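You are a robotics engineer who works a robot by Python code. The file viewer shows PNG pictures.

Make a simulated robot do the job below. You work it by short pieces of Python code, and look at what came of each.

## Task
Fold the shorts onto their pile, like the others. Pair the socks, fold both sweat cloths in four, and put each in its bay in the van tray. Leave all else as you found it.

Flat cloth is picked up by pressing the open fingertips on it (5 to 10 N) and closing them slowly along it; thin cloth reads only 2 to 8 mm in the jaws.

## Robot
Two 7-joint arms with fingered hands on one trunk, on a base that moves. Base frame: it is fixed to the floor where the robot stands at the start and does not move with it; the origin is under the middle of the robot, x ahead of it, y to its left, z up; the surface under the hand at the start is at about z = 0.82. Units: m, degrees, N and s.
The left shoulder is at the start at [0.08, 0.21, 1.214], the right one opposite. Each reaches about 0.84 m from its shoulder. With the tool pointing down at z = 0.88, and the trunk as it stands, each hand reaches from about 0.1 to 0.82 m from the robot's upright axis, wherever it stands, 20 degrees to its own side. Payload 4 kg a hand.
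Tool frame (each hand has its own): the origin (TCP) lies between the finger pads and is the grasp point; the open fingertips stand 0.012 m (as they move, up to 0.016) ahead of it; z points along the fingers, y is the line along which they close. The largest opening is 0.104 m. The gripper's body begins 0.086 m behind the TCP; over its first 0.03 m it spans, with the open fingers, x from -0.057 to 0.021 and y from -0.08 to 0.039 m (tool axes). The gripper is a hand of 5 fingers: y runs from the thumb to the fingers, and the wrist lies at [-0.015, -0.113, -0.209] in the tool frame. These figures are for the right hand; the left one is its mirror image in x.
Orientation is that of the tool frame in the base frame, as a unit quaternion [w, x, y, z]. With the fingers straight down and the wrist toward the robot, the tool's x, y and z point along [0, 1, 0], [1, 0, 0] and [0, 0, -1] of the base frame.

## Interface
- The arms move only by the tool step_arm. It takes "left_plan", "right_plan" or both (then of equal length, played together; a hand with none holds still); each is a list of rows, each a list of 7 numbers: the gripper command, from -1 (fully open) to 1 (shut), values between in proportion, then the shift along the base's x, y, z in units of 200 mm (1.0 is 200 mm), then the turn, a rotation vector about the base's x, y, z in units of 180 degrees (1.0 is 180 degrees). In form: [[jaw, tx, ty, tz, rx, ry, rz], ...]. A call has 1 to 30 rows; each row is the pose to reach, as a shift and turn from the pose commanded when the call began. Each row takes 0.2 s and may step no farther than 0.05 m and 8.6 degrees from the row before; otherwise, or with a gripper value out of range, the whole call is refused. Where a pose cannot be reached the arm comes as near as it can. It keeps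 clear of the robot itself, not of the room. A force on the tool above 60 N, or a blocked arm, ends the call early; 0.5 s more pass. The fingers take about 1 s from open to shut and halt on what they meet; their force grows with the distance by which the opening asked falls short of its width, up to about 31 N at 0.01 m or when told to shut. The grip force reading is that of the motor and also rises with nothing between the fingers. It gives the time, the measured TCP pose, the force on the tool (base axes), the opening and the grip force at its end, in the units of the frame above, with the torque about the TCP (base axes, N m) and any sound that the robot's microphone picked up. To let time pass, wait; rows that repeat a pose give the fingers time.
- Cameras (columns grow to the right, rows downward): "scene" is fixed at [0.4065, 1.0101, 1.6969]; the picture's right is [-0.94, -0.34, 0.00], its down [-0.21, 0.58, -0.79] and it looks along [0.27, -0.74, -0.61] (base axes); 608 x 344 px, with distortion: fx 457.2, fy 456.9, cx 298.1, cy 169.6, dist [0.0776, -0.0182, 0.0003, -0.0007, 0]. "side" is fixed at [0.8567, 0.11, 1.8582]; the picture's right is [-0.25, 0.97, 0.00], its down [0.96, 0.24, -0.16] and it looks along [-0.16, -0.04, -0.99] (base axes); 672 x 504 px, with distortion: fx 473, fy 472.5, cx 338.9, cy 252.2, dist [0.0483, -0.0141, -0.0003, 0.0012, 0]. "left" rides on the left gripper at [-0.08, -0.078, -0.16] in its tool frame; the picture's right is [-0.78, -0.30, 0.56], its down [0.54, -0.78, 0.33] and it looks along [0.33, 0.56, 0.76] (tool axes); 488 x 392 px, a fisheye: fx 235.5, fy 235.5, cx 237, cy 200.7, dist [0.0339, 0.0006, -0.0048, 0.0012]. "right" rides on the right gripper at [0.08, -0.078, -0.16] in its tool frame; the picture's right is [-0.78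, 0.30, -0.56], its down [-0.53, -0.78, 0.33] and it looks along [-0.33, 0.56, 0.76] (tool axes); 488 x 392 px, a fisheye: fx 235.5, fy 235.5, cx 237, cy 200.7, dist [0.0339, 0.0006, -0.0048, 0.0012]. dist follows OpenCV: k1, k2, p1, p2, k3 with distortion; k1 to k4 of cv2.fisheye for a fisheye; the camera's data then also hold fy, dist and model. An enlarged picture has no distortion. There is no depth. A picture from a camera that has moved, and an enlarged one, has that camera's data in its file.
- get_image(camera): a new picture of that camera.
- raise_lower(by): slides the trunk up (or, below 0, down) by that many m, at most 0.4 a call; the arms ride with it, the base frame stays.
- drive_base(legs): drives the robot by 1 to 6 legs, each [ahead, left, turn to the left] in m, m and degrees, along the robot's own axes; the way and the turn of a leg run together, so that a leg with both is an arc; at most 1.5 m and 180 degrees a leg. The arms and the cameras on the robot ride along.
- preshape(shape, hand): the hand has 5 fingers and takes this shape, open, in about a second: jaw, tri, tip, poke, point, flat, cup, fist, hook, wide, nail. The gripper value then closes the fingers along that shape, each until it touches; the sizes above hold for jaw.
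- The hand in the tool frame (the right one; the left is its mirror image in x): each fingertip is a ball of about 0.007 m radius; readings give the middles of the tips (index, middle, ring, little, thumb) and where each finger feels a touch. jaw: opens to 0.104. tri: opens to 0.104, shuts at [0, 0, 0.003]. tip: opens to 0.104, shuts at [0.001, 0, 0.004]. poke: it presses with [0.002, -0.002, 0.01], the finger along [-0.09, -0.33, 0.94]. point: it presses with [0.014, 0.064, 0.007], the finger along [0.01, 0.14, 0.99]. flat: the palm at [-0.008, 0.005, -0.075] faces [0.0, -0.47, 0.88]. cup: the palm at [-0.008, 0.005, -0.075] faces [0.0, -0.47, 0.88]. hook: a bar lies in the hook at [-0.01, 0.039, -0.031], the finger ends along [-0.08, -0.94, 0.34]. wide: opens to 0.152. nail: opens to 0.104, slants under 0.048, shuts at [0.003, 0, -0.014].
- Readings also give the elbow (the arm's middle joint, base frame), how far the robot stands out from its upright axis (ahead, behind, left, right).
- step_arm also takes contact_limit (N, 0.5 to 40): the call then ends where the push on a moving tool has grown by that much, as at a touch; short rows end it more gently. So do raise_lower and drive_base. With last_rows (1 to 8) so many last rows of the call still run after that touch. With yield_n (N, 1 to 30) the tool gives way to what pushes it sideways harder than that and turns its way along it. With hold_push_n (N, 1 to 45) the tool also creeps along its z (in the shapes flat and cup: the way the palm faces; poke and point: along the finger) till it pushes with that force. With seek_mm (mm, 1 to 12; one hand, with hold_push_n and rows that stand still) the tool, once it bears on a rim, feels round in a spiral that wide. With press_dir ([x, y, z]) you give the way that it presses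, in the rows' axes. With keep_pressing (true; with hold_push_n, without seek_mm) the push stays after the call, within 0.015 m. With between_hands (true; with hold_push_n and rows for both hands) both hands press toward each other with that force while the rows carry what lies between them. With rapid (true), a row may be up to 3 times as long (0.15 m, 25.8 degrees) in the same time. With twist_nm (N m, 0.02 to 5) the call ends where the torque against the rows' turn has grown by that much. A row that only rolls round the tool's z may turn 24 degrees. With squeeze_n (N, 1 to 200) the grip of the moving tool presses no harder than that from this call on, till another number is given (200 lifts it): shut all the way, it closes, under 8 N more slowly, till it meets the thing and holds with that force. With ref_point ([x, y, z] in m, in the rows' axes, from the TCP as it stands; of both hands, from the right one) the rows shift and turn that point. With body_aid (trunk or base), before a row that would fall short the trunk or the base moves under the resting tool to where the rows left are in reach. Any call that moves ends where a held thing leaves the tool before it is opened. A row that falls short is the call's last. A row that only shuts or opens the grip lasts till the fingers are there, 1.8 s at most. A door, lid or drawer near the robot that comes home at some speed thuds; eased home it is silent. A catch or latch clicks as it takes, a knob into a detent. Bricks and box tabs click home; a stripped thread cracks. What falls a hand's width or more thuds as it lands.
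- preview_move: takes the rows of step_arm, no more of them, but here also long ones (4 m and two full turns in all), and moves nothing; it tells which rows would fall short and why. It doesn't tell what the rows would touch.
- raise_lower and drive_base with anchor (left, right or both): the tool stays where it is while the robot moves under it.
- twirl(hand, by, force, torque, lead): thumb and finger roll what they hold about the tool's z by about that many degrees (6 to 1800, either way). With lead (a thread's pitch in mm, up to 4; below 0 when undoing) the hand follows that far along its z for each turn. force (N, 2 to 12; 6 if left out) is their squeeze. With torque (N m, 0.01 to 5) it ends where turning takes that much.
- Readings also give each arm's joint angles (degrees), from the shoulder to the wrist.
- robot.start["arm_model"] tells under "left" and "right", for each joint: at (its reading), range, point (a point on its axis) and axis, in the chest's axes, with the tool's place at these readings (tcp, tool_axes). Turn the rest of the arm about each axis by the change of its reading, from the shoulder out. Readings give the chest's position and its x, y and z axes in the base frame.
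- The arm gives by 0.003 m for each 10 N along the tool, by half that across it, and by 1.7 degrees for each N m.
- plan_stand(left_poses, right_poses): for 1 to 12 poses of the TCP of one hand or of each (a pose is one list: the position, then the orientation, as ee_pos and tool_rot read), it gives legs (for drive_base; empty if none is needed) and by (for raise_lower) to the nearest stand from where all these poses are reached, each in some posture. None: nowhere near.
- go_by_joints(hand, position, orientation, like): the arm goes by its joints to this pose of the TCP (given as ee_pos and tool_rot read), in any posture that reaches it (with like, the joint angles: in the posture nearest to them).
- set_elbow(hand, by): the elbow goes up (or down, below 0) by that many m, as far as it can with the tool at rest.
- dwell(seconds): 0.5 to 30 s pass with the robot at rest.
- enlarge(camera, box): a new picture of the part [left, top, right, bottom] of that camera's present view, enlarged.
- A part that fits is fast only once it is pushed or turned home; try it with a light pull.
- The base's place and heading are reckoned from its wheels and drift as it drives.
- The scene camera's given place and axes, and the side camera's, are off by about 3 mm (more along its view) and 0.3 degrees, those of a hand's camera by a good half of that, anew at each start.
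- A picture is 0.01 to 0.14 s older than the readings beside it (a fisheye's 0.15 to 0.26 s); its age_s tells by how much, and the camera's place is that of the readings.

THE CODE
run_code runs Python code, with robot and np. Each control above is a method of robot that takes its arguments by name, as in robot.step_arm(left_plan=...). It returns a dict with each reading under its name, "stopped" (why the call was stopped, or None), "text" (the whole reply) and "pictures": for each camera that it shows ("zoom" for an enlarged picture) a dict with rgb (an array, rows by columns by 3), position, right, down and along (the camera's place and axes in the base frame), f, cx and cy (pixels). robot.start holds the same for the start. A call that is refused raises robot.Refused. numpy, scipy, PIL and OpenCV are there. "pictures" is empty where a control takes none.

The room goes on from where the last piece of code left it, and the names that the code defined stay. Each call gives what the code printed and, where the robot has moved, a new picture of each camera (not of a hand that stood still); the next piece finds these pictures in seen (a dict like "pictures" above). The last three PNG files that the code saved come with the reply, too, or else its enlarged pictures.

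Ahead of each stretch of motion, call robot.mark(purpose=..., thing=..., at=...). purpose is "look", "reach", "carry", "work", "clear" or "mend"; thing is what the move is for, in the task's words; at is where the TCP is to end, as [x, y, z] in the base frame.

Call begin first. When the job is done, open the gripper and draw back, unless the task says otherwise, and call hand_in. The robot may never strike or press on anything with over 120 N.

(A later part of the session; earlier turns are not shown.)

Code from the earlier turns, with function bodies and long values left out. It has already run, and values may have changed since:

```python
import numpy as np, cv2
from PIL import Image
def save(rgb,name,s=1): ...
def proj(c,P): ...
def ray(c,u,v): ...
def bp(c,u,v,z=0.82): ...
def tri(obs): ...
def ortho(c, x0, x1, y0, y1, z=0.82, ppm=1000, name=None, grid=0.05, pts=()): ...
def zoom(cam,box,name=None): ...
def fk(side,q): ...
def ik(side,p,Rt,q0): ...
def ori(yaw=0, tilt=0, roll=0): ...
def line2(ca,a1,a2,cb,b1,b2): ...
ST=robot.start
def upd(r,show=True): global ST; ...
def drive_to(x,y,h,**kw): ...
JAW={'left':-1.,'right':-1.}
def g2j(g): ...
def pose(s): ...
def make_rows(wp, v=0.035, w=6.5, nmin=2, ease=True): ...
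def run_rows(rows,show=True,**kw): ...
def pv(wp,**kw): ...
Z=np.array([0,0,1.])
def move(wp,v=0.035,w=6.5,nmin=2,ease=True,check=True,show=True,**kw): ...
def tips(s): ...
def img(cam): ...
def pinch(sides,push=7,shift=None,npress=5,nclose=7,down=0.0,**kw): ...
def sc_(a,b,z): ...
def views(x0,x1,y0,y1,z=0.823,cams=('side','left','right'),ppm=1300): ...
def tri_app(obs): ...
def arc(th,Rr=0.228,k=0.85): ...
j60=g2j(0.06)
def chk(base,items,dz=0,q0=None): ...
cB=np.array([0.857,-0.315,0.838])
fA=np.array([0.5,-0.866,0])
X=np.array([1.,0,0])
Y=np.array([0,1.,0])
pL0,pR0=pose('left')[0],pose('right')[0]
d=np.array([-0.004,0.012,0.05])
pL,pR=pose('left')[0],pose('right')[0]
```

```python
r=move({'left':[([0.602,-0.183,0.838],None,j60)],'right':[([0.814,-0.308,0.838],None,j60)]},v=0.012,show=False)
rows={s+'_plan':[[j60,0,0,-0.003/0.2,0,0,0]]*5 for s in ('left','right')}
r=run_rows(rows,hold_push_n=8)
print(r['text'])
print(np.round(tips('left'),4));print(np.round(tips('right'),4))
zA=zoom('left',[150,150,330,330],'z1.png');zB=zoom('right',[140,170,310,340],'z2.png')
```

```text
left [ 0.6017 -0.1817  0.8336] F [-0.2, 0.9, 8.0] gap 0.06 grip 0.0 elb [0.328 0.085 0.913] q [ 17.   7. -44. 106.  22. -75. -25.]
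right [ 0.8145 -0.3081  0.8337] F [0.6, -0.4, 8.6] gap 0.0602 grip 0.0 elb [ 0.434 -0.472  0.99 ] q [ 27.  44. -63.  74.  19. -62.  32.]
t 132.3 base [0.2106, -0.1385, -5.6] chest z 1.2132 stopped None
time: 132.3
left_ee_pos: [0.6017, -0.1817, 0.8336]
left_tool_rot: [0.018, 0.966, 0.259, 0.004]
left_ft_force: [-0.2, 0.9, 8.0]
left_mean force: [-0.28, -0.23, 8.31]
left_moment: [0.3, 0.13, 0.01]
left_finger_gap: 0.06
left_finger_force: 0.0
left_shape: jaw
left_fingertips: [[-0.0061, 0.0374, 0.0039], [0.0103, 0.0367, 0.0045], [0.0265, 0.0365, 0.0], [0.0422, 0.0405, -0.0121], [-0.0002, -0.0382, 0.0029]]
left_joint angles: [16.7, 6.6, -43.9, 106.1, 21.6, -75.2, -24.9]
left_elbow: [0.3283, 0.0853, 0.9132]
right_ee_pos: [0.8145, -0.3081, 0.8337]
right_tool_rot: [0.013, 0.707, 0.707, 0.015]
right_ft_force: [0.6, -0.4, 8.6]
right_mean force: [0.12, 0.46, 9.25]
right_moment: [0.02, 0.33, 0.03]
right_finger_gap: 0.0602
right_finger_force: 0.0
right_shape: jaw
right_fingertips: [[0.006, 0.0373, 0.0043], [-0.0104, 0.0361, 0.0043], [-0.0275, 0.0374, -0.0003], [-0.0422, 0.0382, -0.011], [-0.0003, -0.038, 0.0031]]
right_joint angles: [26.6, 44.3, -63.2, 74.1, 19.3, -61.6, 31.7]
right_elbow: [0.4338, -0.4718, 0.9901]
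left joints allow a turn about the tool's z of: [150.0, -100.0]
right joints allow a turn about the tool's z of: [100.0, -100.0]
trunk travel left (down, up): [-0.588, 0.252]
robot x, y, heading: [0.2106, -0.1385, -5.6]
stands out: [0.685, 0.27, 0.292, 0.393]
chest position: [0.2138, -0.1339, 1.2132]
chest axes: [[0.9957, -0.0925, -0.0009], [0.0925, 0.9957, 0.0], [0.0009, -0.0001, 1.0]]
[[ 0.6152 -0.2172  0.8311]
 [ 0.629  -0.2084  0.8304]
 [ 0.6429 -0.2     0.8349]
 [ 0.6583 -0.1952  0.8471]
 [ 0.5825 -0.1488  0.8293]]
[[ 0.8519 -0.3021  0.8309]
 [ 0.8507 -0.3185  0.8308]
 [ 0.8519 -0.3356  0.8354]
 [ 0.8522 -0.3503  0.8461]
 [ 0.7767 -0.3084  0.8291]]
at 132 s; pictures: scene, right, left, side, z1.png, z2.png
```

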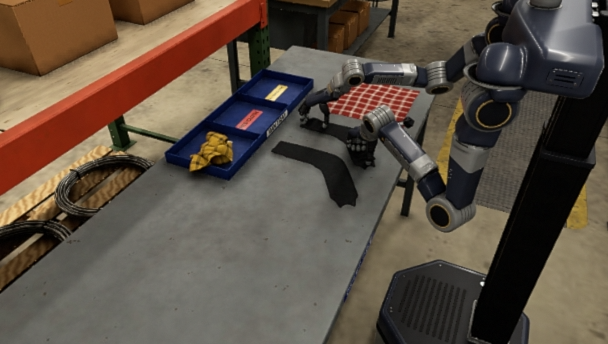

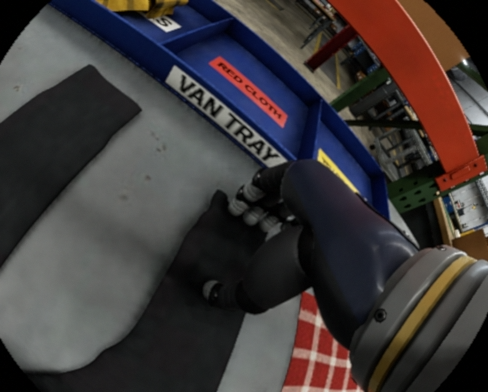

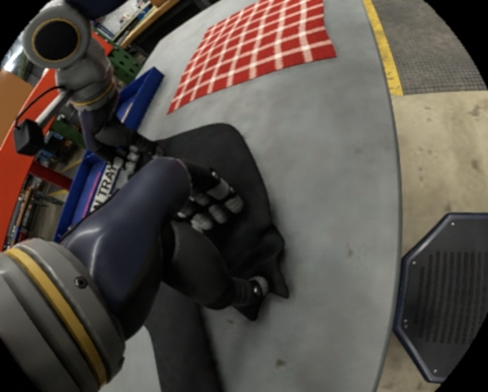

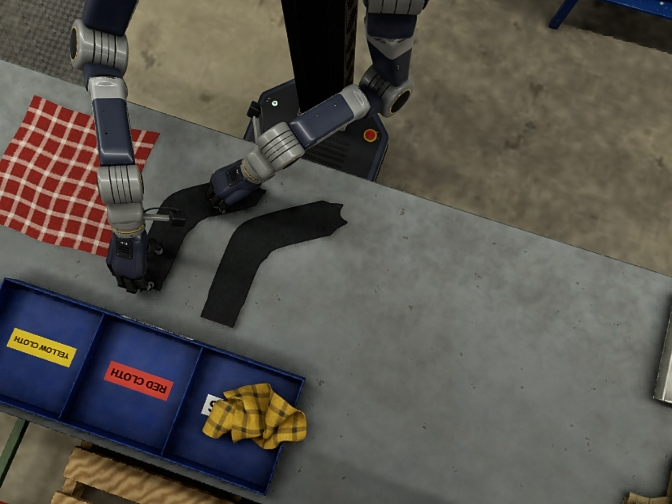

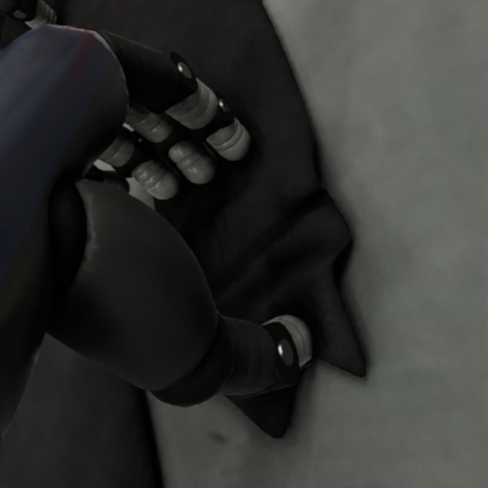

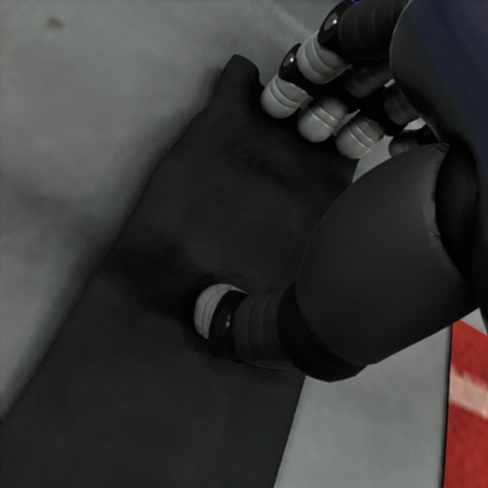

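```python
def cop(s):
    # centre of pressure along the closing line (m, + toward the fingers)
    p,R=pose(s);F=np.array(ST.get(s+'_mean force',ST[s+'_ft_force']));M=np.array(ST[s+'_moment'])
    Ft=R.T@F;Mt=R.T@M
    return (Mt[0]+0.011*Ft[1])/Ft[2]
def tiltvec(s,deg):
    # rotation vector (row units) that lifts the fingers and lowers the thumb by deg
    return -pose(s)[1][:,0]*deg/180
print(cop('left'),cop('right'),tiltvec('right',1))
rows={}
for s,dg in (('left',-1.3),('right',-1.6)):
    rows[s+'_plan']=[[j60,0,0,0,*map(float,tiltvec(s,dg))]]*3
r=run_rows(rows,hold_push_n=8)
print(cop('left'),cop('right'));print(np.round(tips('left'),4));print(np.round(tips('right'),4))
```

```text
-0.039606345104362346 -0.03631498599674599 [ 3.11082492e-07 -5.55553334e-03 -1.57096658e-05]
left [ 0.6019 -0.1814  0.8335] F [-1.3, 0.9, 7.0] gap 0.0559 grip 5.6 elb [0.336 0.087 0.917] q [ 16.   8. -44. 106.  21. -76. -24.]
right [ 0.8139 -0.3095  0.8331] F [0.0, -1.0, 5.9] gap 0.0585 grip 0.0 elb [ 0.439 -0.471  0.993] q [ 26.  45. -63.  73.  20. -62.  31.]
t 133.4 base [0.2106, -0.1385, -5.6] chest z 1.2132 stopped None
-0.03317998933009082 -0.02689001612001159
[[ 0.6133 -0.2146  0.8299]
 [ 0.6298 -0.2062  0.8301]
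 [ 0.6415 -0.1957  0.8338]
 [ 0.6553 -0.1885  0.8465]
 [ 0.5838 -0.1506  0.8301]]
[[ 0.8513 -0.3034  0.8295]
 [ 0.8501 -0.3198  0.8295]
 [ 0.8514 -0.3369  0.8342]
 [ 0.852  -0.3515  0.845 ]
 [ 0.7761 -0.3091  0.8305]]
at 133 s; pictures: scene, left, side
```

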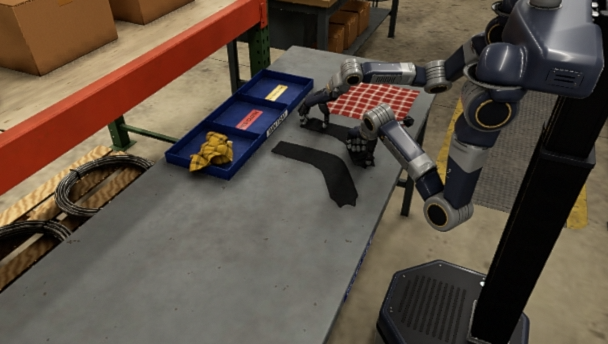

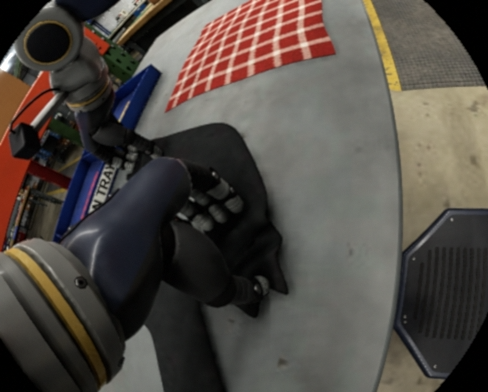

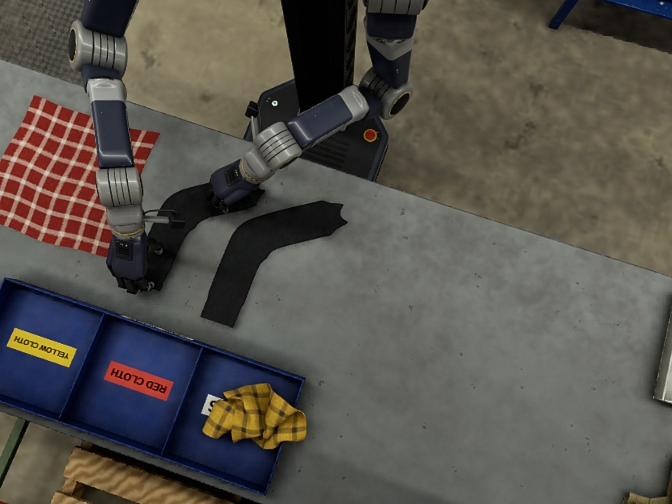

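```python
def pinch(sides,push=8,shift=None,npress=4,nclose=9,down=0.0,tilt=None,jend=1.0,**kw):
    rows={}
    for s in sides:
        j0=JAW[s];sh=np.zeros(3) if shift is None else np.asarray(shift[s] if isinstance(shift,dict) else shift,float)
        tv=np.zeros(3) if tilt is None else tiltvec(s,tilt[s])
        l=[[j0,0,0,-down*min(1,(i+1)/2)/0.2,*tv] for i in range(npress)]
        for i in range(nclose):
            f=(i+1)/nclose;l.append([j0+(jend-j0)*f,*(sh*f/0.2-Z*down/0.2),*tv])
        l.append(list(l[-1]))
        rows[s+'_plan']=[[float(x) for x in q] for q in l]
    return run_rows(rows,hold_push_n=push,**kw)
r=pinch(['left','right'],8,shift={'left':fA*0.022,'right':-X*0.03},npress=2,nclose=10,tilt={'left':-1.0,'right':-0.7})
print(np.round(tips('left'),4));print(np.round(tips('right'),4))
zA=zoom('left',[170,170,320,320],'z1.png');zB=zoom('right',[160,170,310,320],'z2.png')
```

```text
left [ 0.6124 -0.201   0.8322] F [-0.1, 1.6, 8.7] gap 0.0107 grip 31.0 elb [0.362 0.089 0.918] q [ 12.  13. -45. 102.  22. -74. -19.]
right [ 0.7856 -0.3092  0.8325] F [0.4, -1.6, 10.9] gap 0.0092 grip 31.2 elb [ 0.414 -0.472  0.981] q [ 30.  40. -64.  80.  18. -65.  31.]
t 137.0 base [0.2106, -0.1385, -5.6] chest z 1.2134 stopped None
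[[ 0.6192 -0.2127  0.8295]
 [ 0.6278 -0.206   0.8294]
 [ 0.6396 -0.1942  0.8325]
 [ 0.6537 -0.1888  0.8442]
 [ 0.611  -0.1989  0.8341]]
[[ 0.7975 -0.3016  0.83  ]
 [ 0.7978 -0.3201  0.83  ]
 [ 0.7953 -0.3365  0.8311]
 [ 0.7962 -0.3502  0.8445]
 [ 0.7824 -0.3072  0.8323]]
at 137 s; pictures: scene, right, left, side, z1.png, z2.png
```

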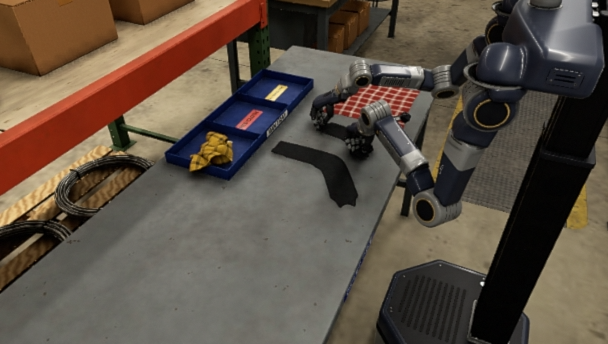

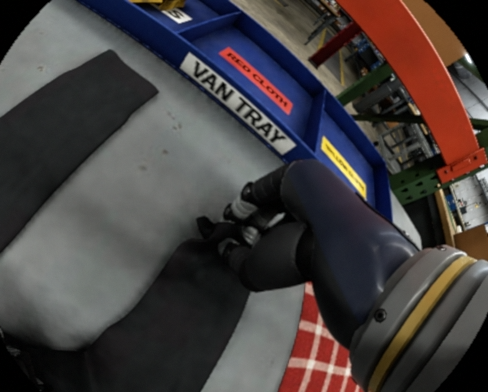

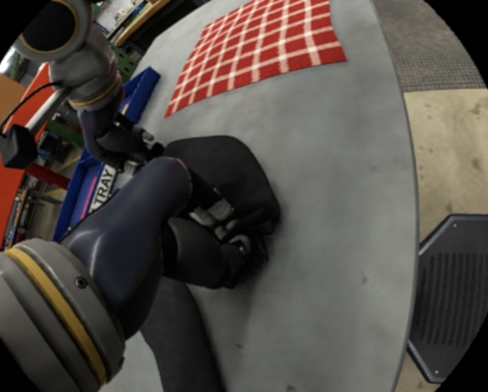

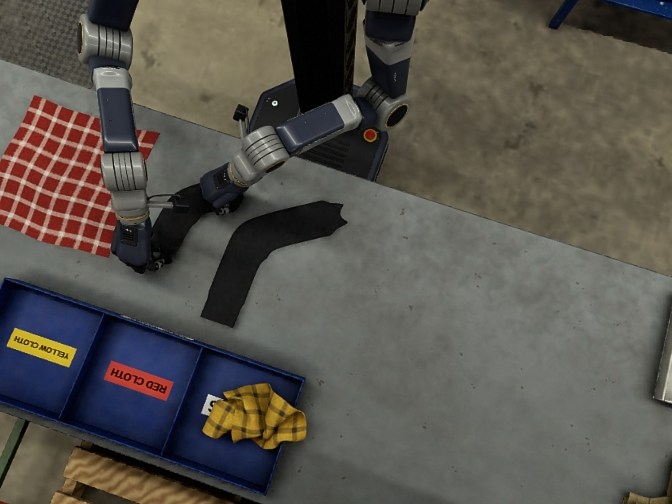

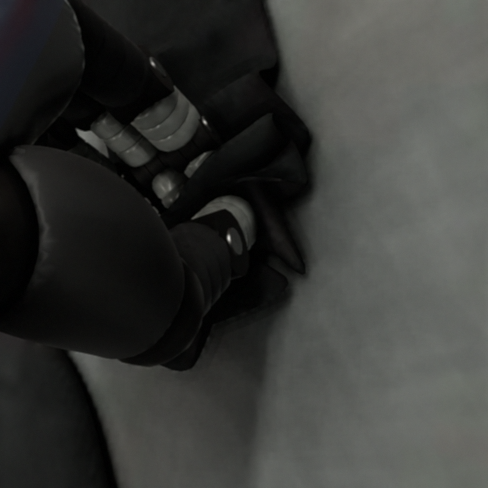

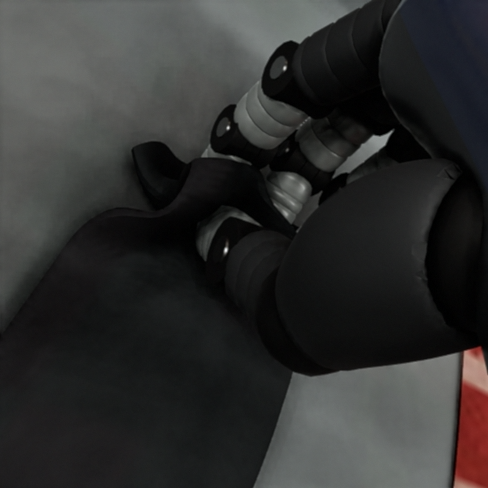

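```python
pL0,pR0=pose('left')[0],pose('right')[0]
eL=np.array([0.622,-0.018,0.84]);eR=np.array([0.791,-0.134,0.84]);nS=np.array([0.56,0.83,0])
robot.mark(purpose='carry',thing='socks',at=eR.tolist())
def lerp(a,b,f): return a+(b-a)*f
tL=eL-nS*0.082;tR=eR-nS*0.082;tL[2]=tR[2]=0.928
wp={'left':[(pL0+Z*0.025,None,1),(lerp(pL0,tL,.45)*[1,1,0]+Z*0.905,ori(-61),1),(tL,ori(-62),1)],
    'right':[(pR0+Z*0.025,None,1),(lerp(pR0,tR,.45)*[1,1,0]+Z*0.905,ori(-1),1),(tR,ori(-2),1)]}
r=move(wp,v=0.02)
v_=views(0.5,1.0,-0.45,0.15,z=0.82,cams=('side','right'),ppm=1500)
zC=zoom('scene',[270,100,400,215],'z3.png')
```

```text
left [ 0.5764 -0.0848  0.9242] F [0.6, 0.5, -0.4] gap 0.0035 grip 31.0 elb [0.344 0.092 0.915] q [  26.   11.  -36.  125.   33. -103.  -30.]
right [ 0.743  -0.2001  0.9209] F [-0.1, 0.3, 0.0] gap 0.0037 grip 30.6 elb [ 0.474 -0.434  1.004] q [ 13.  48. -61.  91.  16. -89.  48.]
t 140.1 base [0.2106, -0.1385, -5.6] chest z 1.212 stopped None
at 140 s; pictures: scene, right, left, side, o1.png, o2.png, z3.png
```

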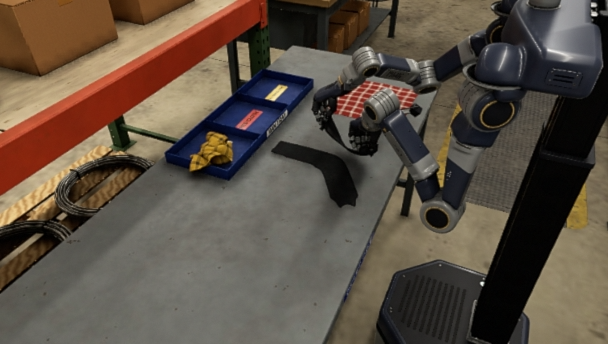

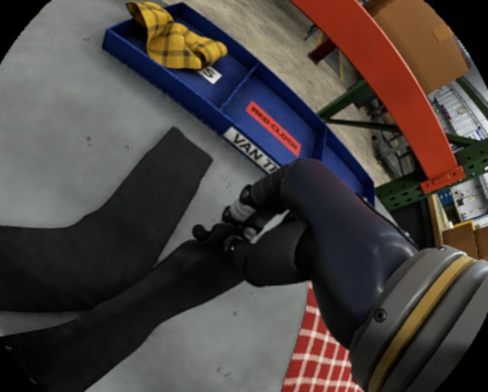

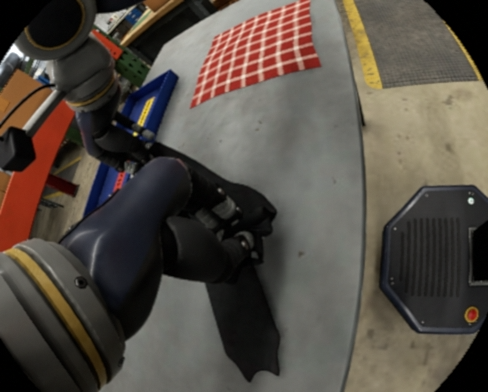

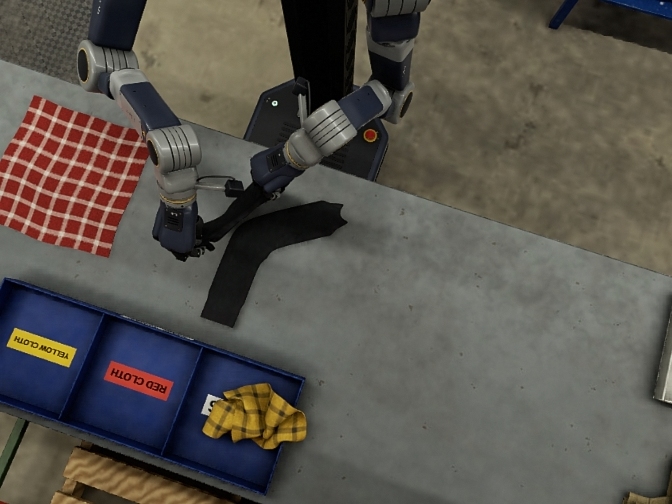

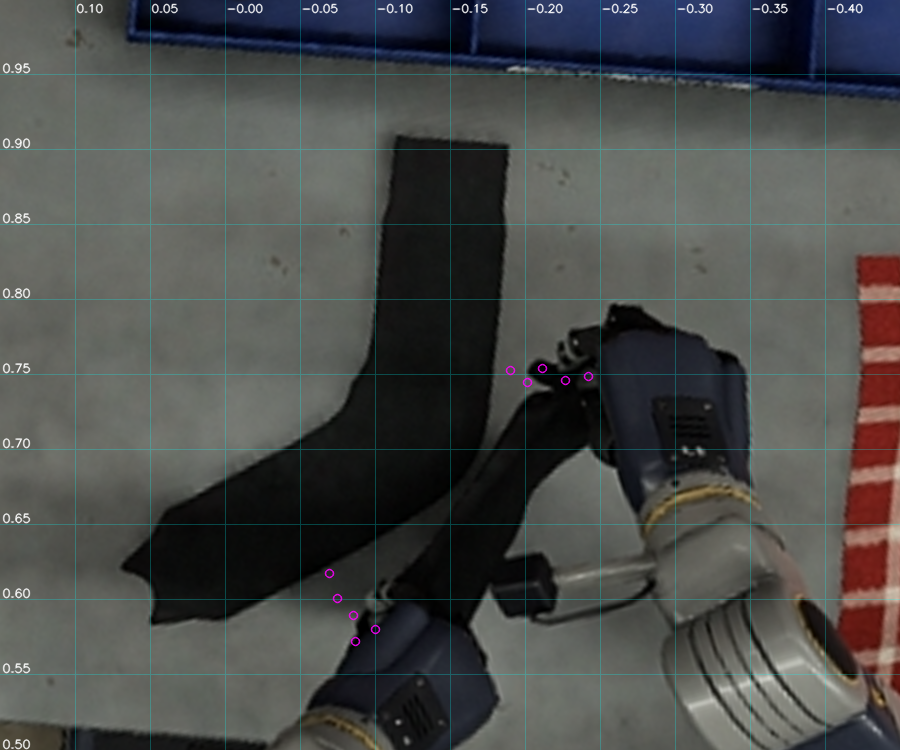

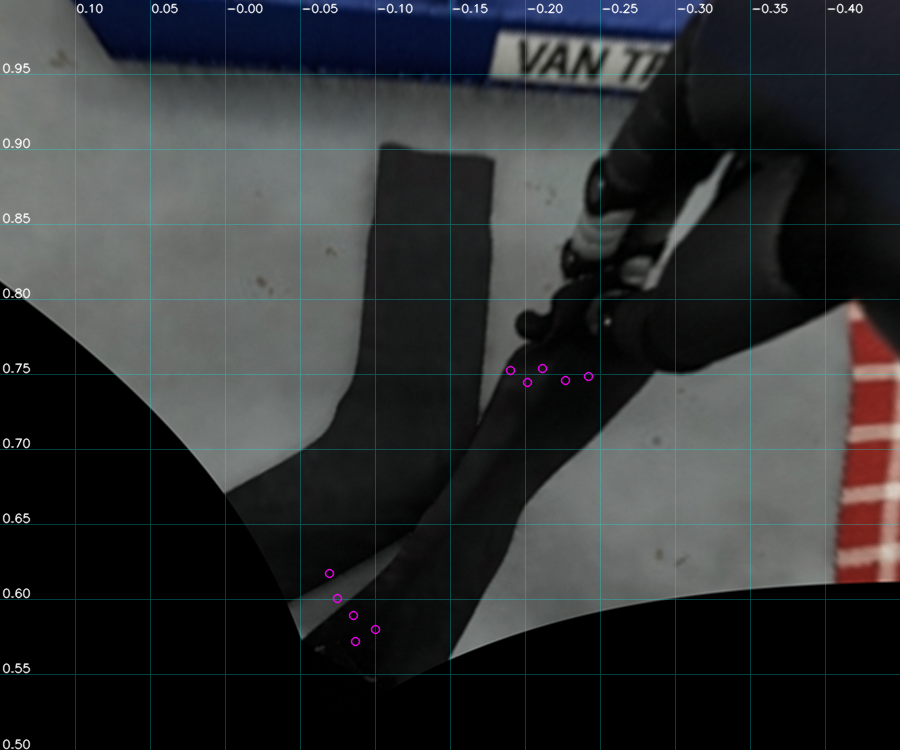

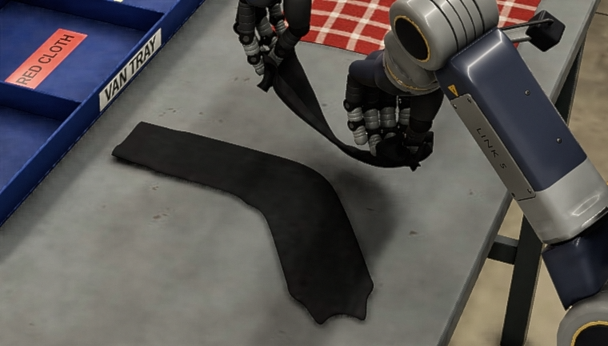

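```python
def zoomb(cam,box,name,g=0.5):
    c=zoom(cam,box);Image.fromarray((255*(c['rgb']/255.)**g).astype(np.uint8)).save(name);return c
zA=zoomb('right',[0,190,260,392],'z1.png');zB=zoomb('side',[160,150,300,280],'z2.png');zC=zoomb('scene',[305,100,395,170],'z3.png')
```

```text
at 140 s; pictures: z1.png, z2.png, z3.png
```

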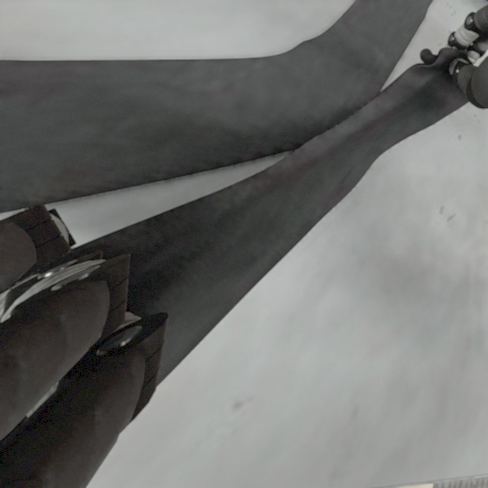

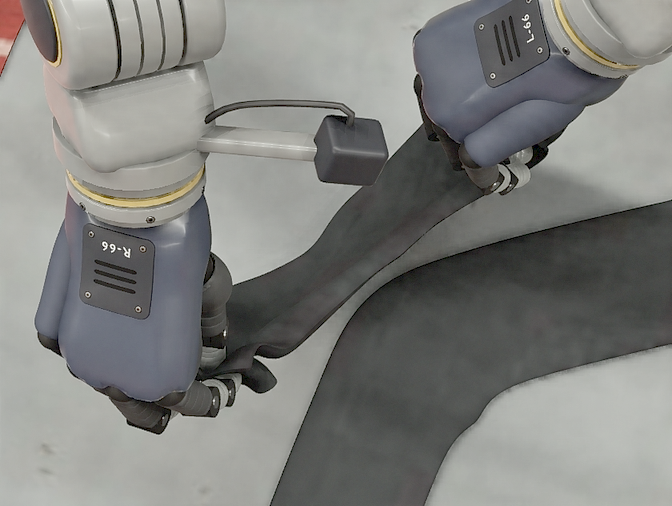

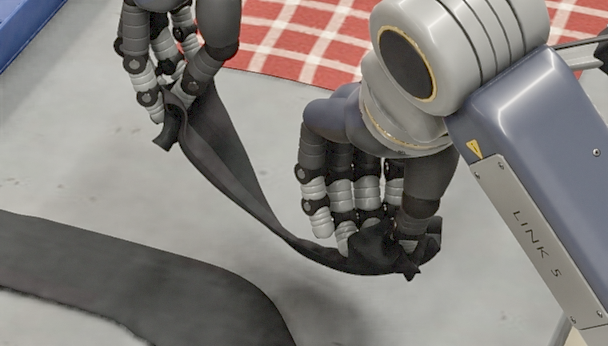

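```python
def at(p,z): return np.array([p[0],p[1],z])
wp={'left':[(at(eL-nS*0.035,0.912),None,1),(at(eL-nS*0.012,0.872),None,1),(at(eL,0.841),ori(-62),1)],
    'right':[(at(eR-nS*0.035,0.912),None,1),(at(eR-nS*0.012,0.872),None,1),(at(eR,0.841),ori(-2.4),1)]}
r=move(wp,v=0.016)
def brighten(name,g=0.55):
    a=np.array(Image.open(name));Image.fromarray((255*(a/255.)**g).astype(np.uint8)).save(name)
v_=views(0.5,1.0,-0.3,0.15,z=0.822,cams=('side','right'),ppm=1800);brighten('o1.png');brighten('o2.png')
zC=zoomb('scene',[260,115,380,215],'z3.png')
```

```text
left [ 0.6214 -0.0189  0.8401] F [-0.2, -0.2, 0.2] gap 0.0035 grip 30.3 elb [0.309 0.081 0.912] q [ 36.   4. -28. 110.  35. -94. -56.]
right [ 0.7919 -0.1355  0.8412] F [0.1, -0.3, 0.4] gap 0.0037 grip 31.6 elb [ 0.492 -0.379  1.01 ] q [ -2.  50. -60.  66.  12. -72.  56.]
t 142.7 base [0.2106, -0.1385, -5.6] chest z 1.2121 stopped None
at 143 s; pictures: scene, right, left, side, o1.png, o2.png, z3.png
```

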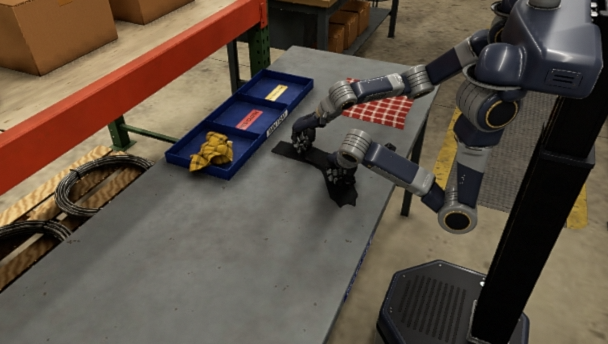

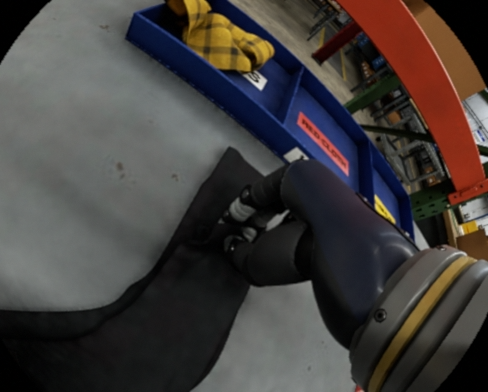

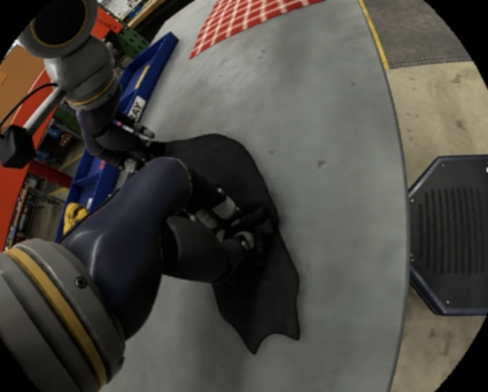

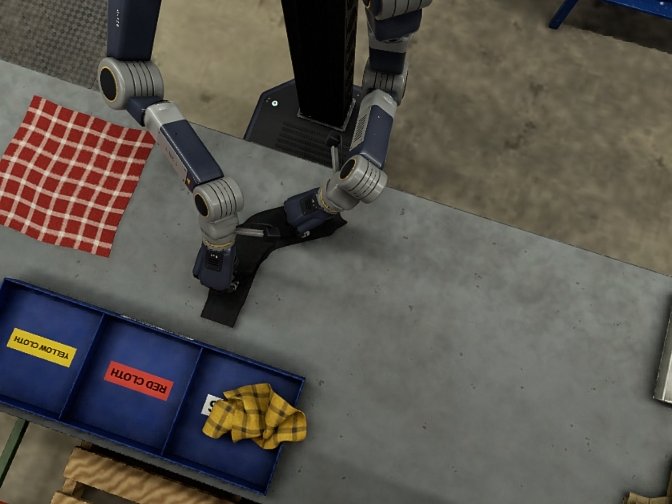

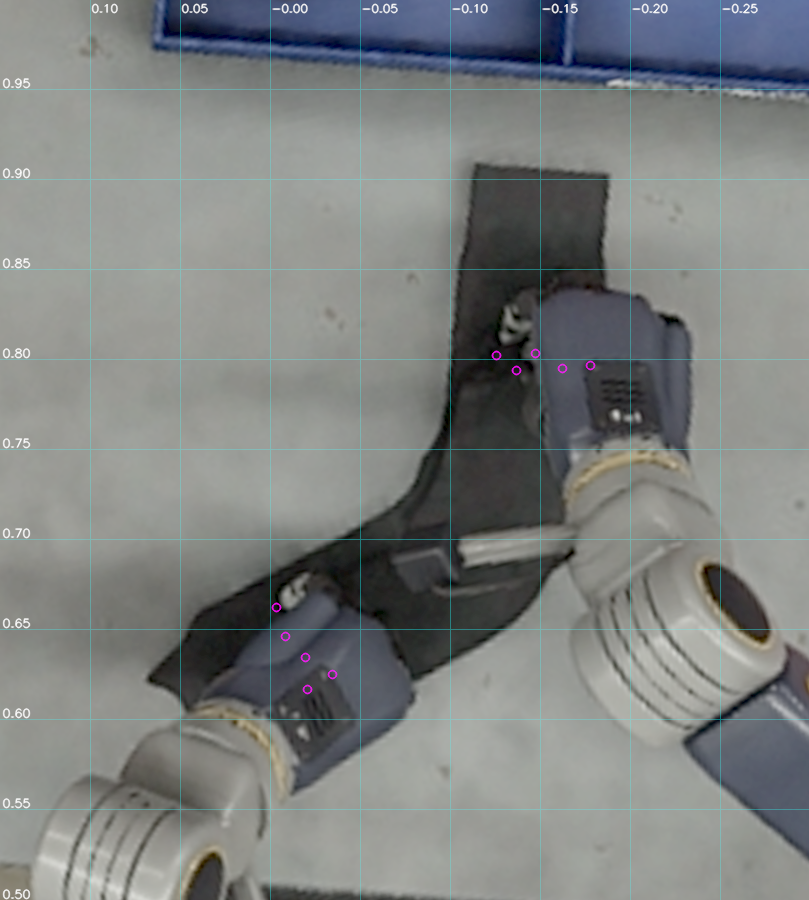

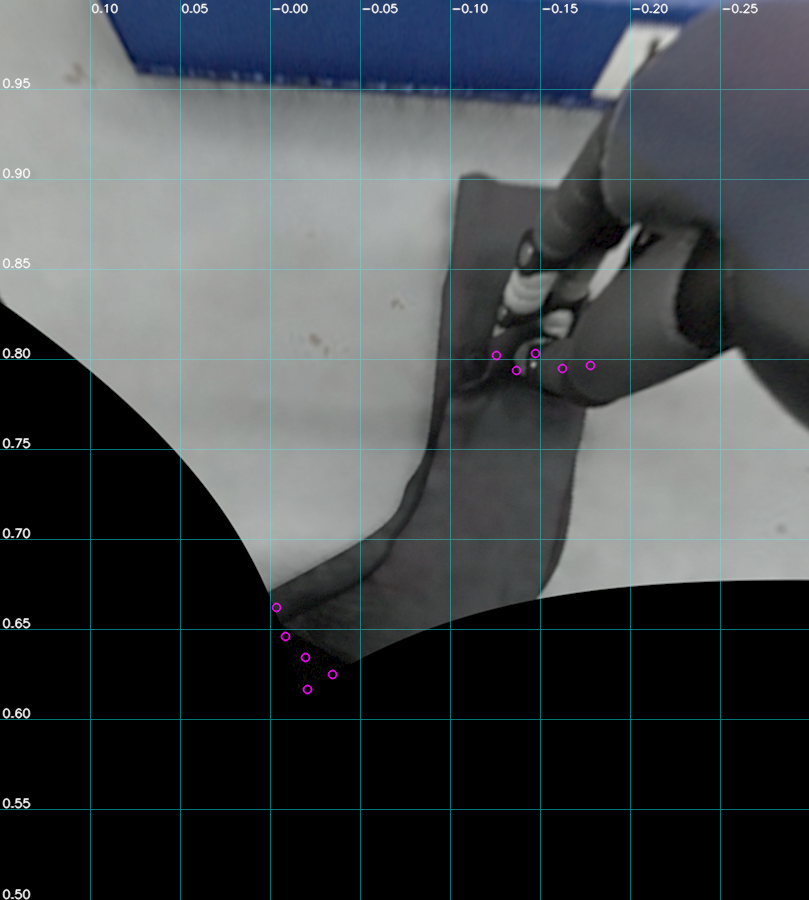

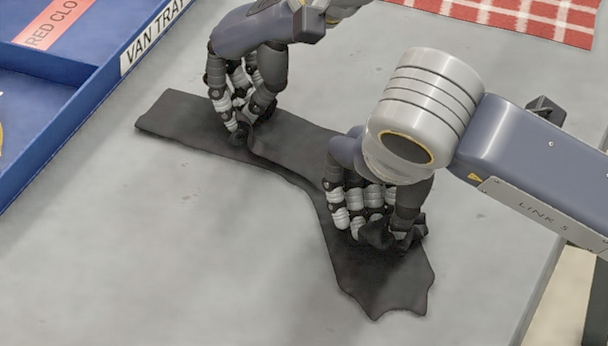

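```python
robot.mark(purpose='work',thing='socks',at=[0.838,-0.136,0.835])
lat=np.array([0.88,0.47,0]);fL=np.array([0.47,-0.88,0]);fR=np.array([1,-0.042,0])
def spread(spec,push=3,n=9,npre=3):
    # spec: {side:(pre shift, shift while opening, end gap)}
    rows={}
    for s,(pre,sh,g) in spec.items():
        l=[[1,*(pre*min(1,(i+1)/2)/0.2),0,0,0] for i in range(npre)]
        for i in range(n):
            f=(i+1)/n;l.append([1+(g2j(g)-1)*f,*((pre+sh*f)/0.2),0,0,0])
        rows[s+'_plan']=[[float(x) for x in q] for q in l]
    return run_rows(rows,hold_push_n=push)
r=spread({'left':(lat*0.009-Z*0.003,-fL*0.042,0.088),'right':(Y*0.003-Z*0.004,fR*0.048,0.1)})
zA=zoomb('left',[150,120,370,370],'z1.png');zB=zoomb('right',[120,130,320,330],'z2.png');zC=zoomb('scene',[260,115,380,215],'z3.png')
```

```text
left [0.6104 0.0229 0.8371] F [-0.1, 0.6, 0.5] gap 0.088 grip 0.1 elb [0.304 0.072 0.912] q [ 41.   3. -23. 110.  37. -99. -64.]
right [ 0.8402 -0.1342  0.8383] F [-0.1, 0.2, 0.7] gap 0.1002 grip 0.1 elb [ 0.515 -0.358  1.033] q [ -7.  56. -57.  52.  16. -65.  52.]
t 145.6 base [0.2106, -0.1385, -5.6] chest z 1.2128 stopped None
at 146 s; pictures: scene, right, left, side, z1.png, z2.png, z3.png
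```

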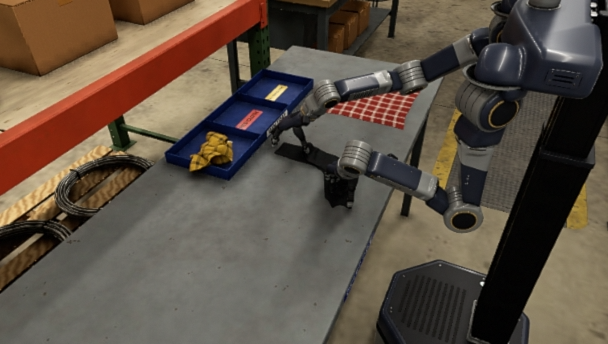

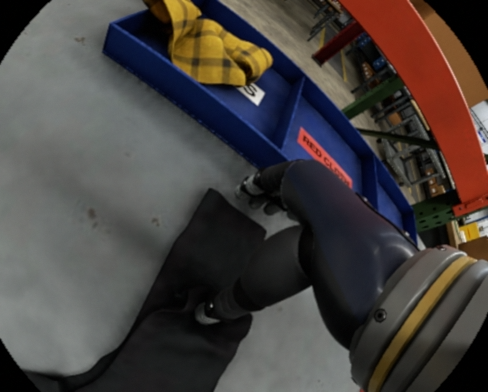

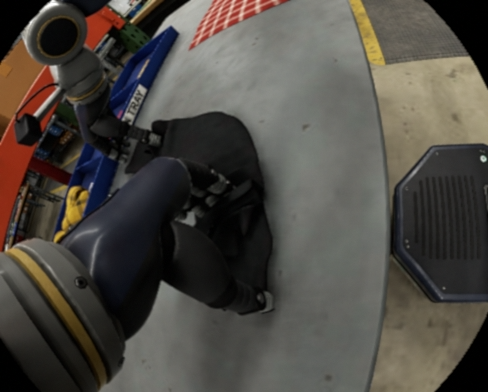

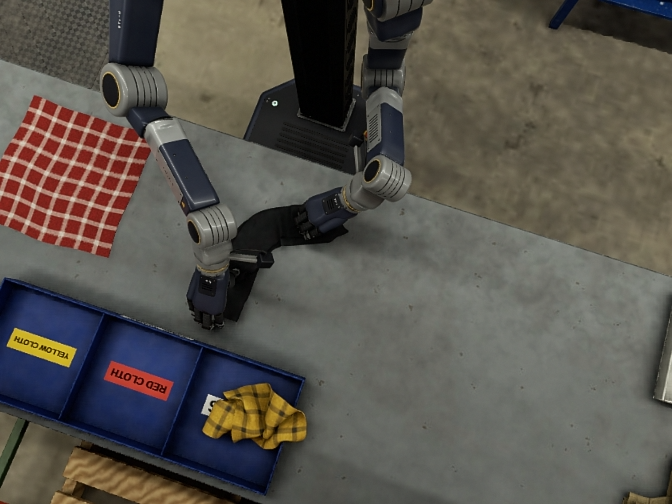

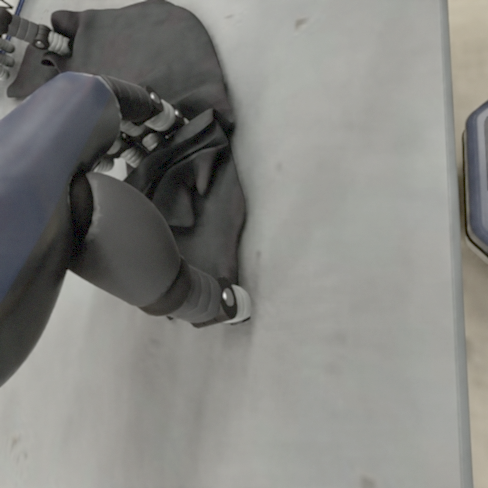

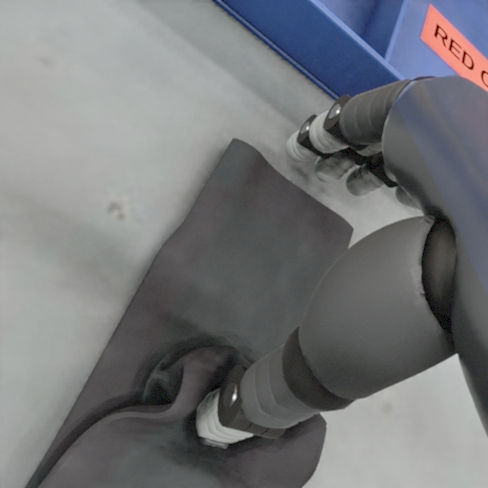

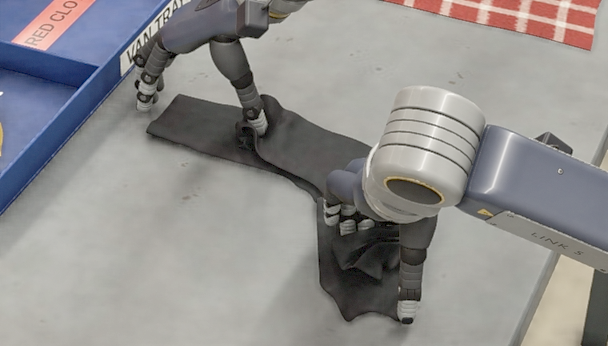

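```python
pL,pR=pose('left')[0],pose('right')[0]
robot.mark(purpose='clear',thing='socks',at=[0.80,-0.19,0.91])
r=move({'left':[(pL+Z*0.035,None,None),([0.615,0.05,0.905],None,j60)],'right':[(pR+Z*0.035,None,None),([0.82,-0.20,0.905],None,j60)]},v=0.025)
zA=zoomb('left',[170,110,370,310],'z1.png');zB=zoomb('right',[60,150,240,330],'z2.png');zC=zoomb('scene',[265,125,375,215],'z3.png')
```

```text
left [0.6145 0.0477 0.9059] F [1.0, -0.3, -0.7] gap 0.0602 grip 0.0 elb [0.35  0.109 0.918] q [  42.   14.  -20.  115.   45. -111.  -56.]
right [ 0.8205 -0.2002  0.9033] F [-0.4, -0.6, 0.8] gap 0.0591 grip 0.3 elb [ 0.5   -0.416  1.028] q [  6.  54. -56.  71.  18. -77.  44.]
t 147.9 base [0.2106, -0.1385, -5.6] chest z 1.2127 stopped None
at 148 s; pictures: scene, right, left, side, z1.png, z2.png, z3.png
```

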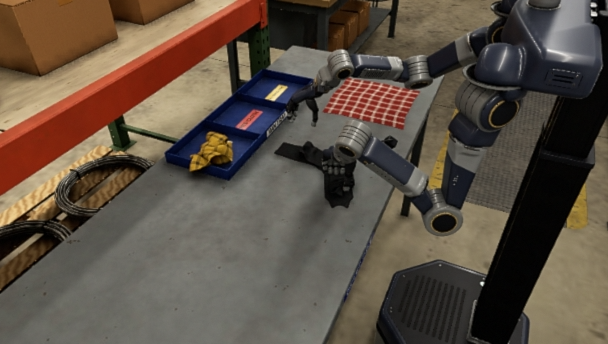

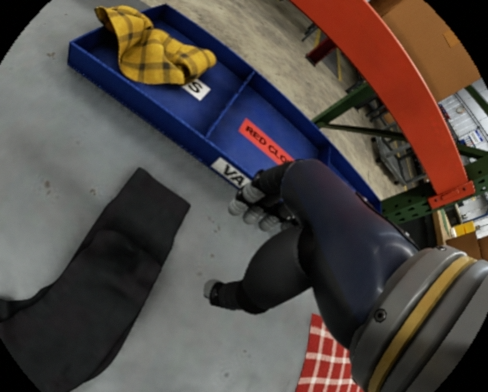

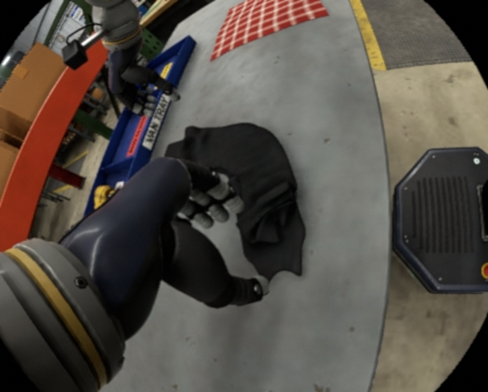

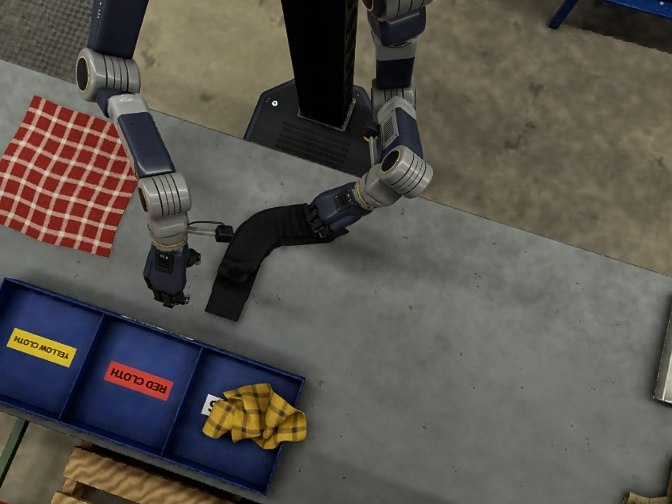

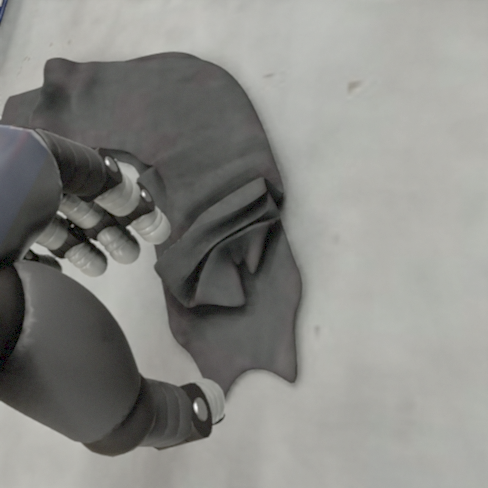

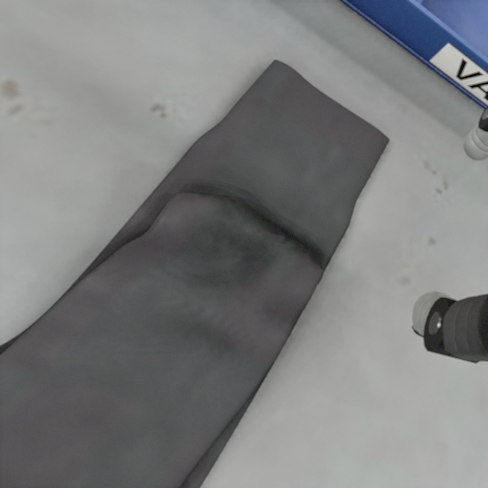

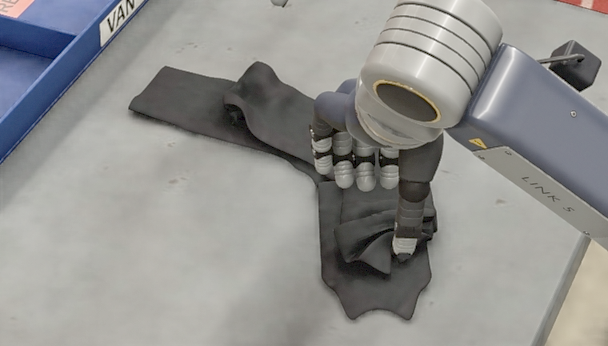

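```python
v_=views(0.5,1.0,-0.3,0.15,z=0.824,cams=('side','left','right'),ppm=1800);brighten('o1.png');brighten('o2.png');brighten('o3.png')
```

```text
at 148 s; pictures: o1.png, o2.png, o3.png
```

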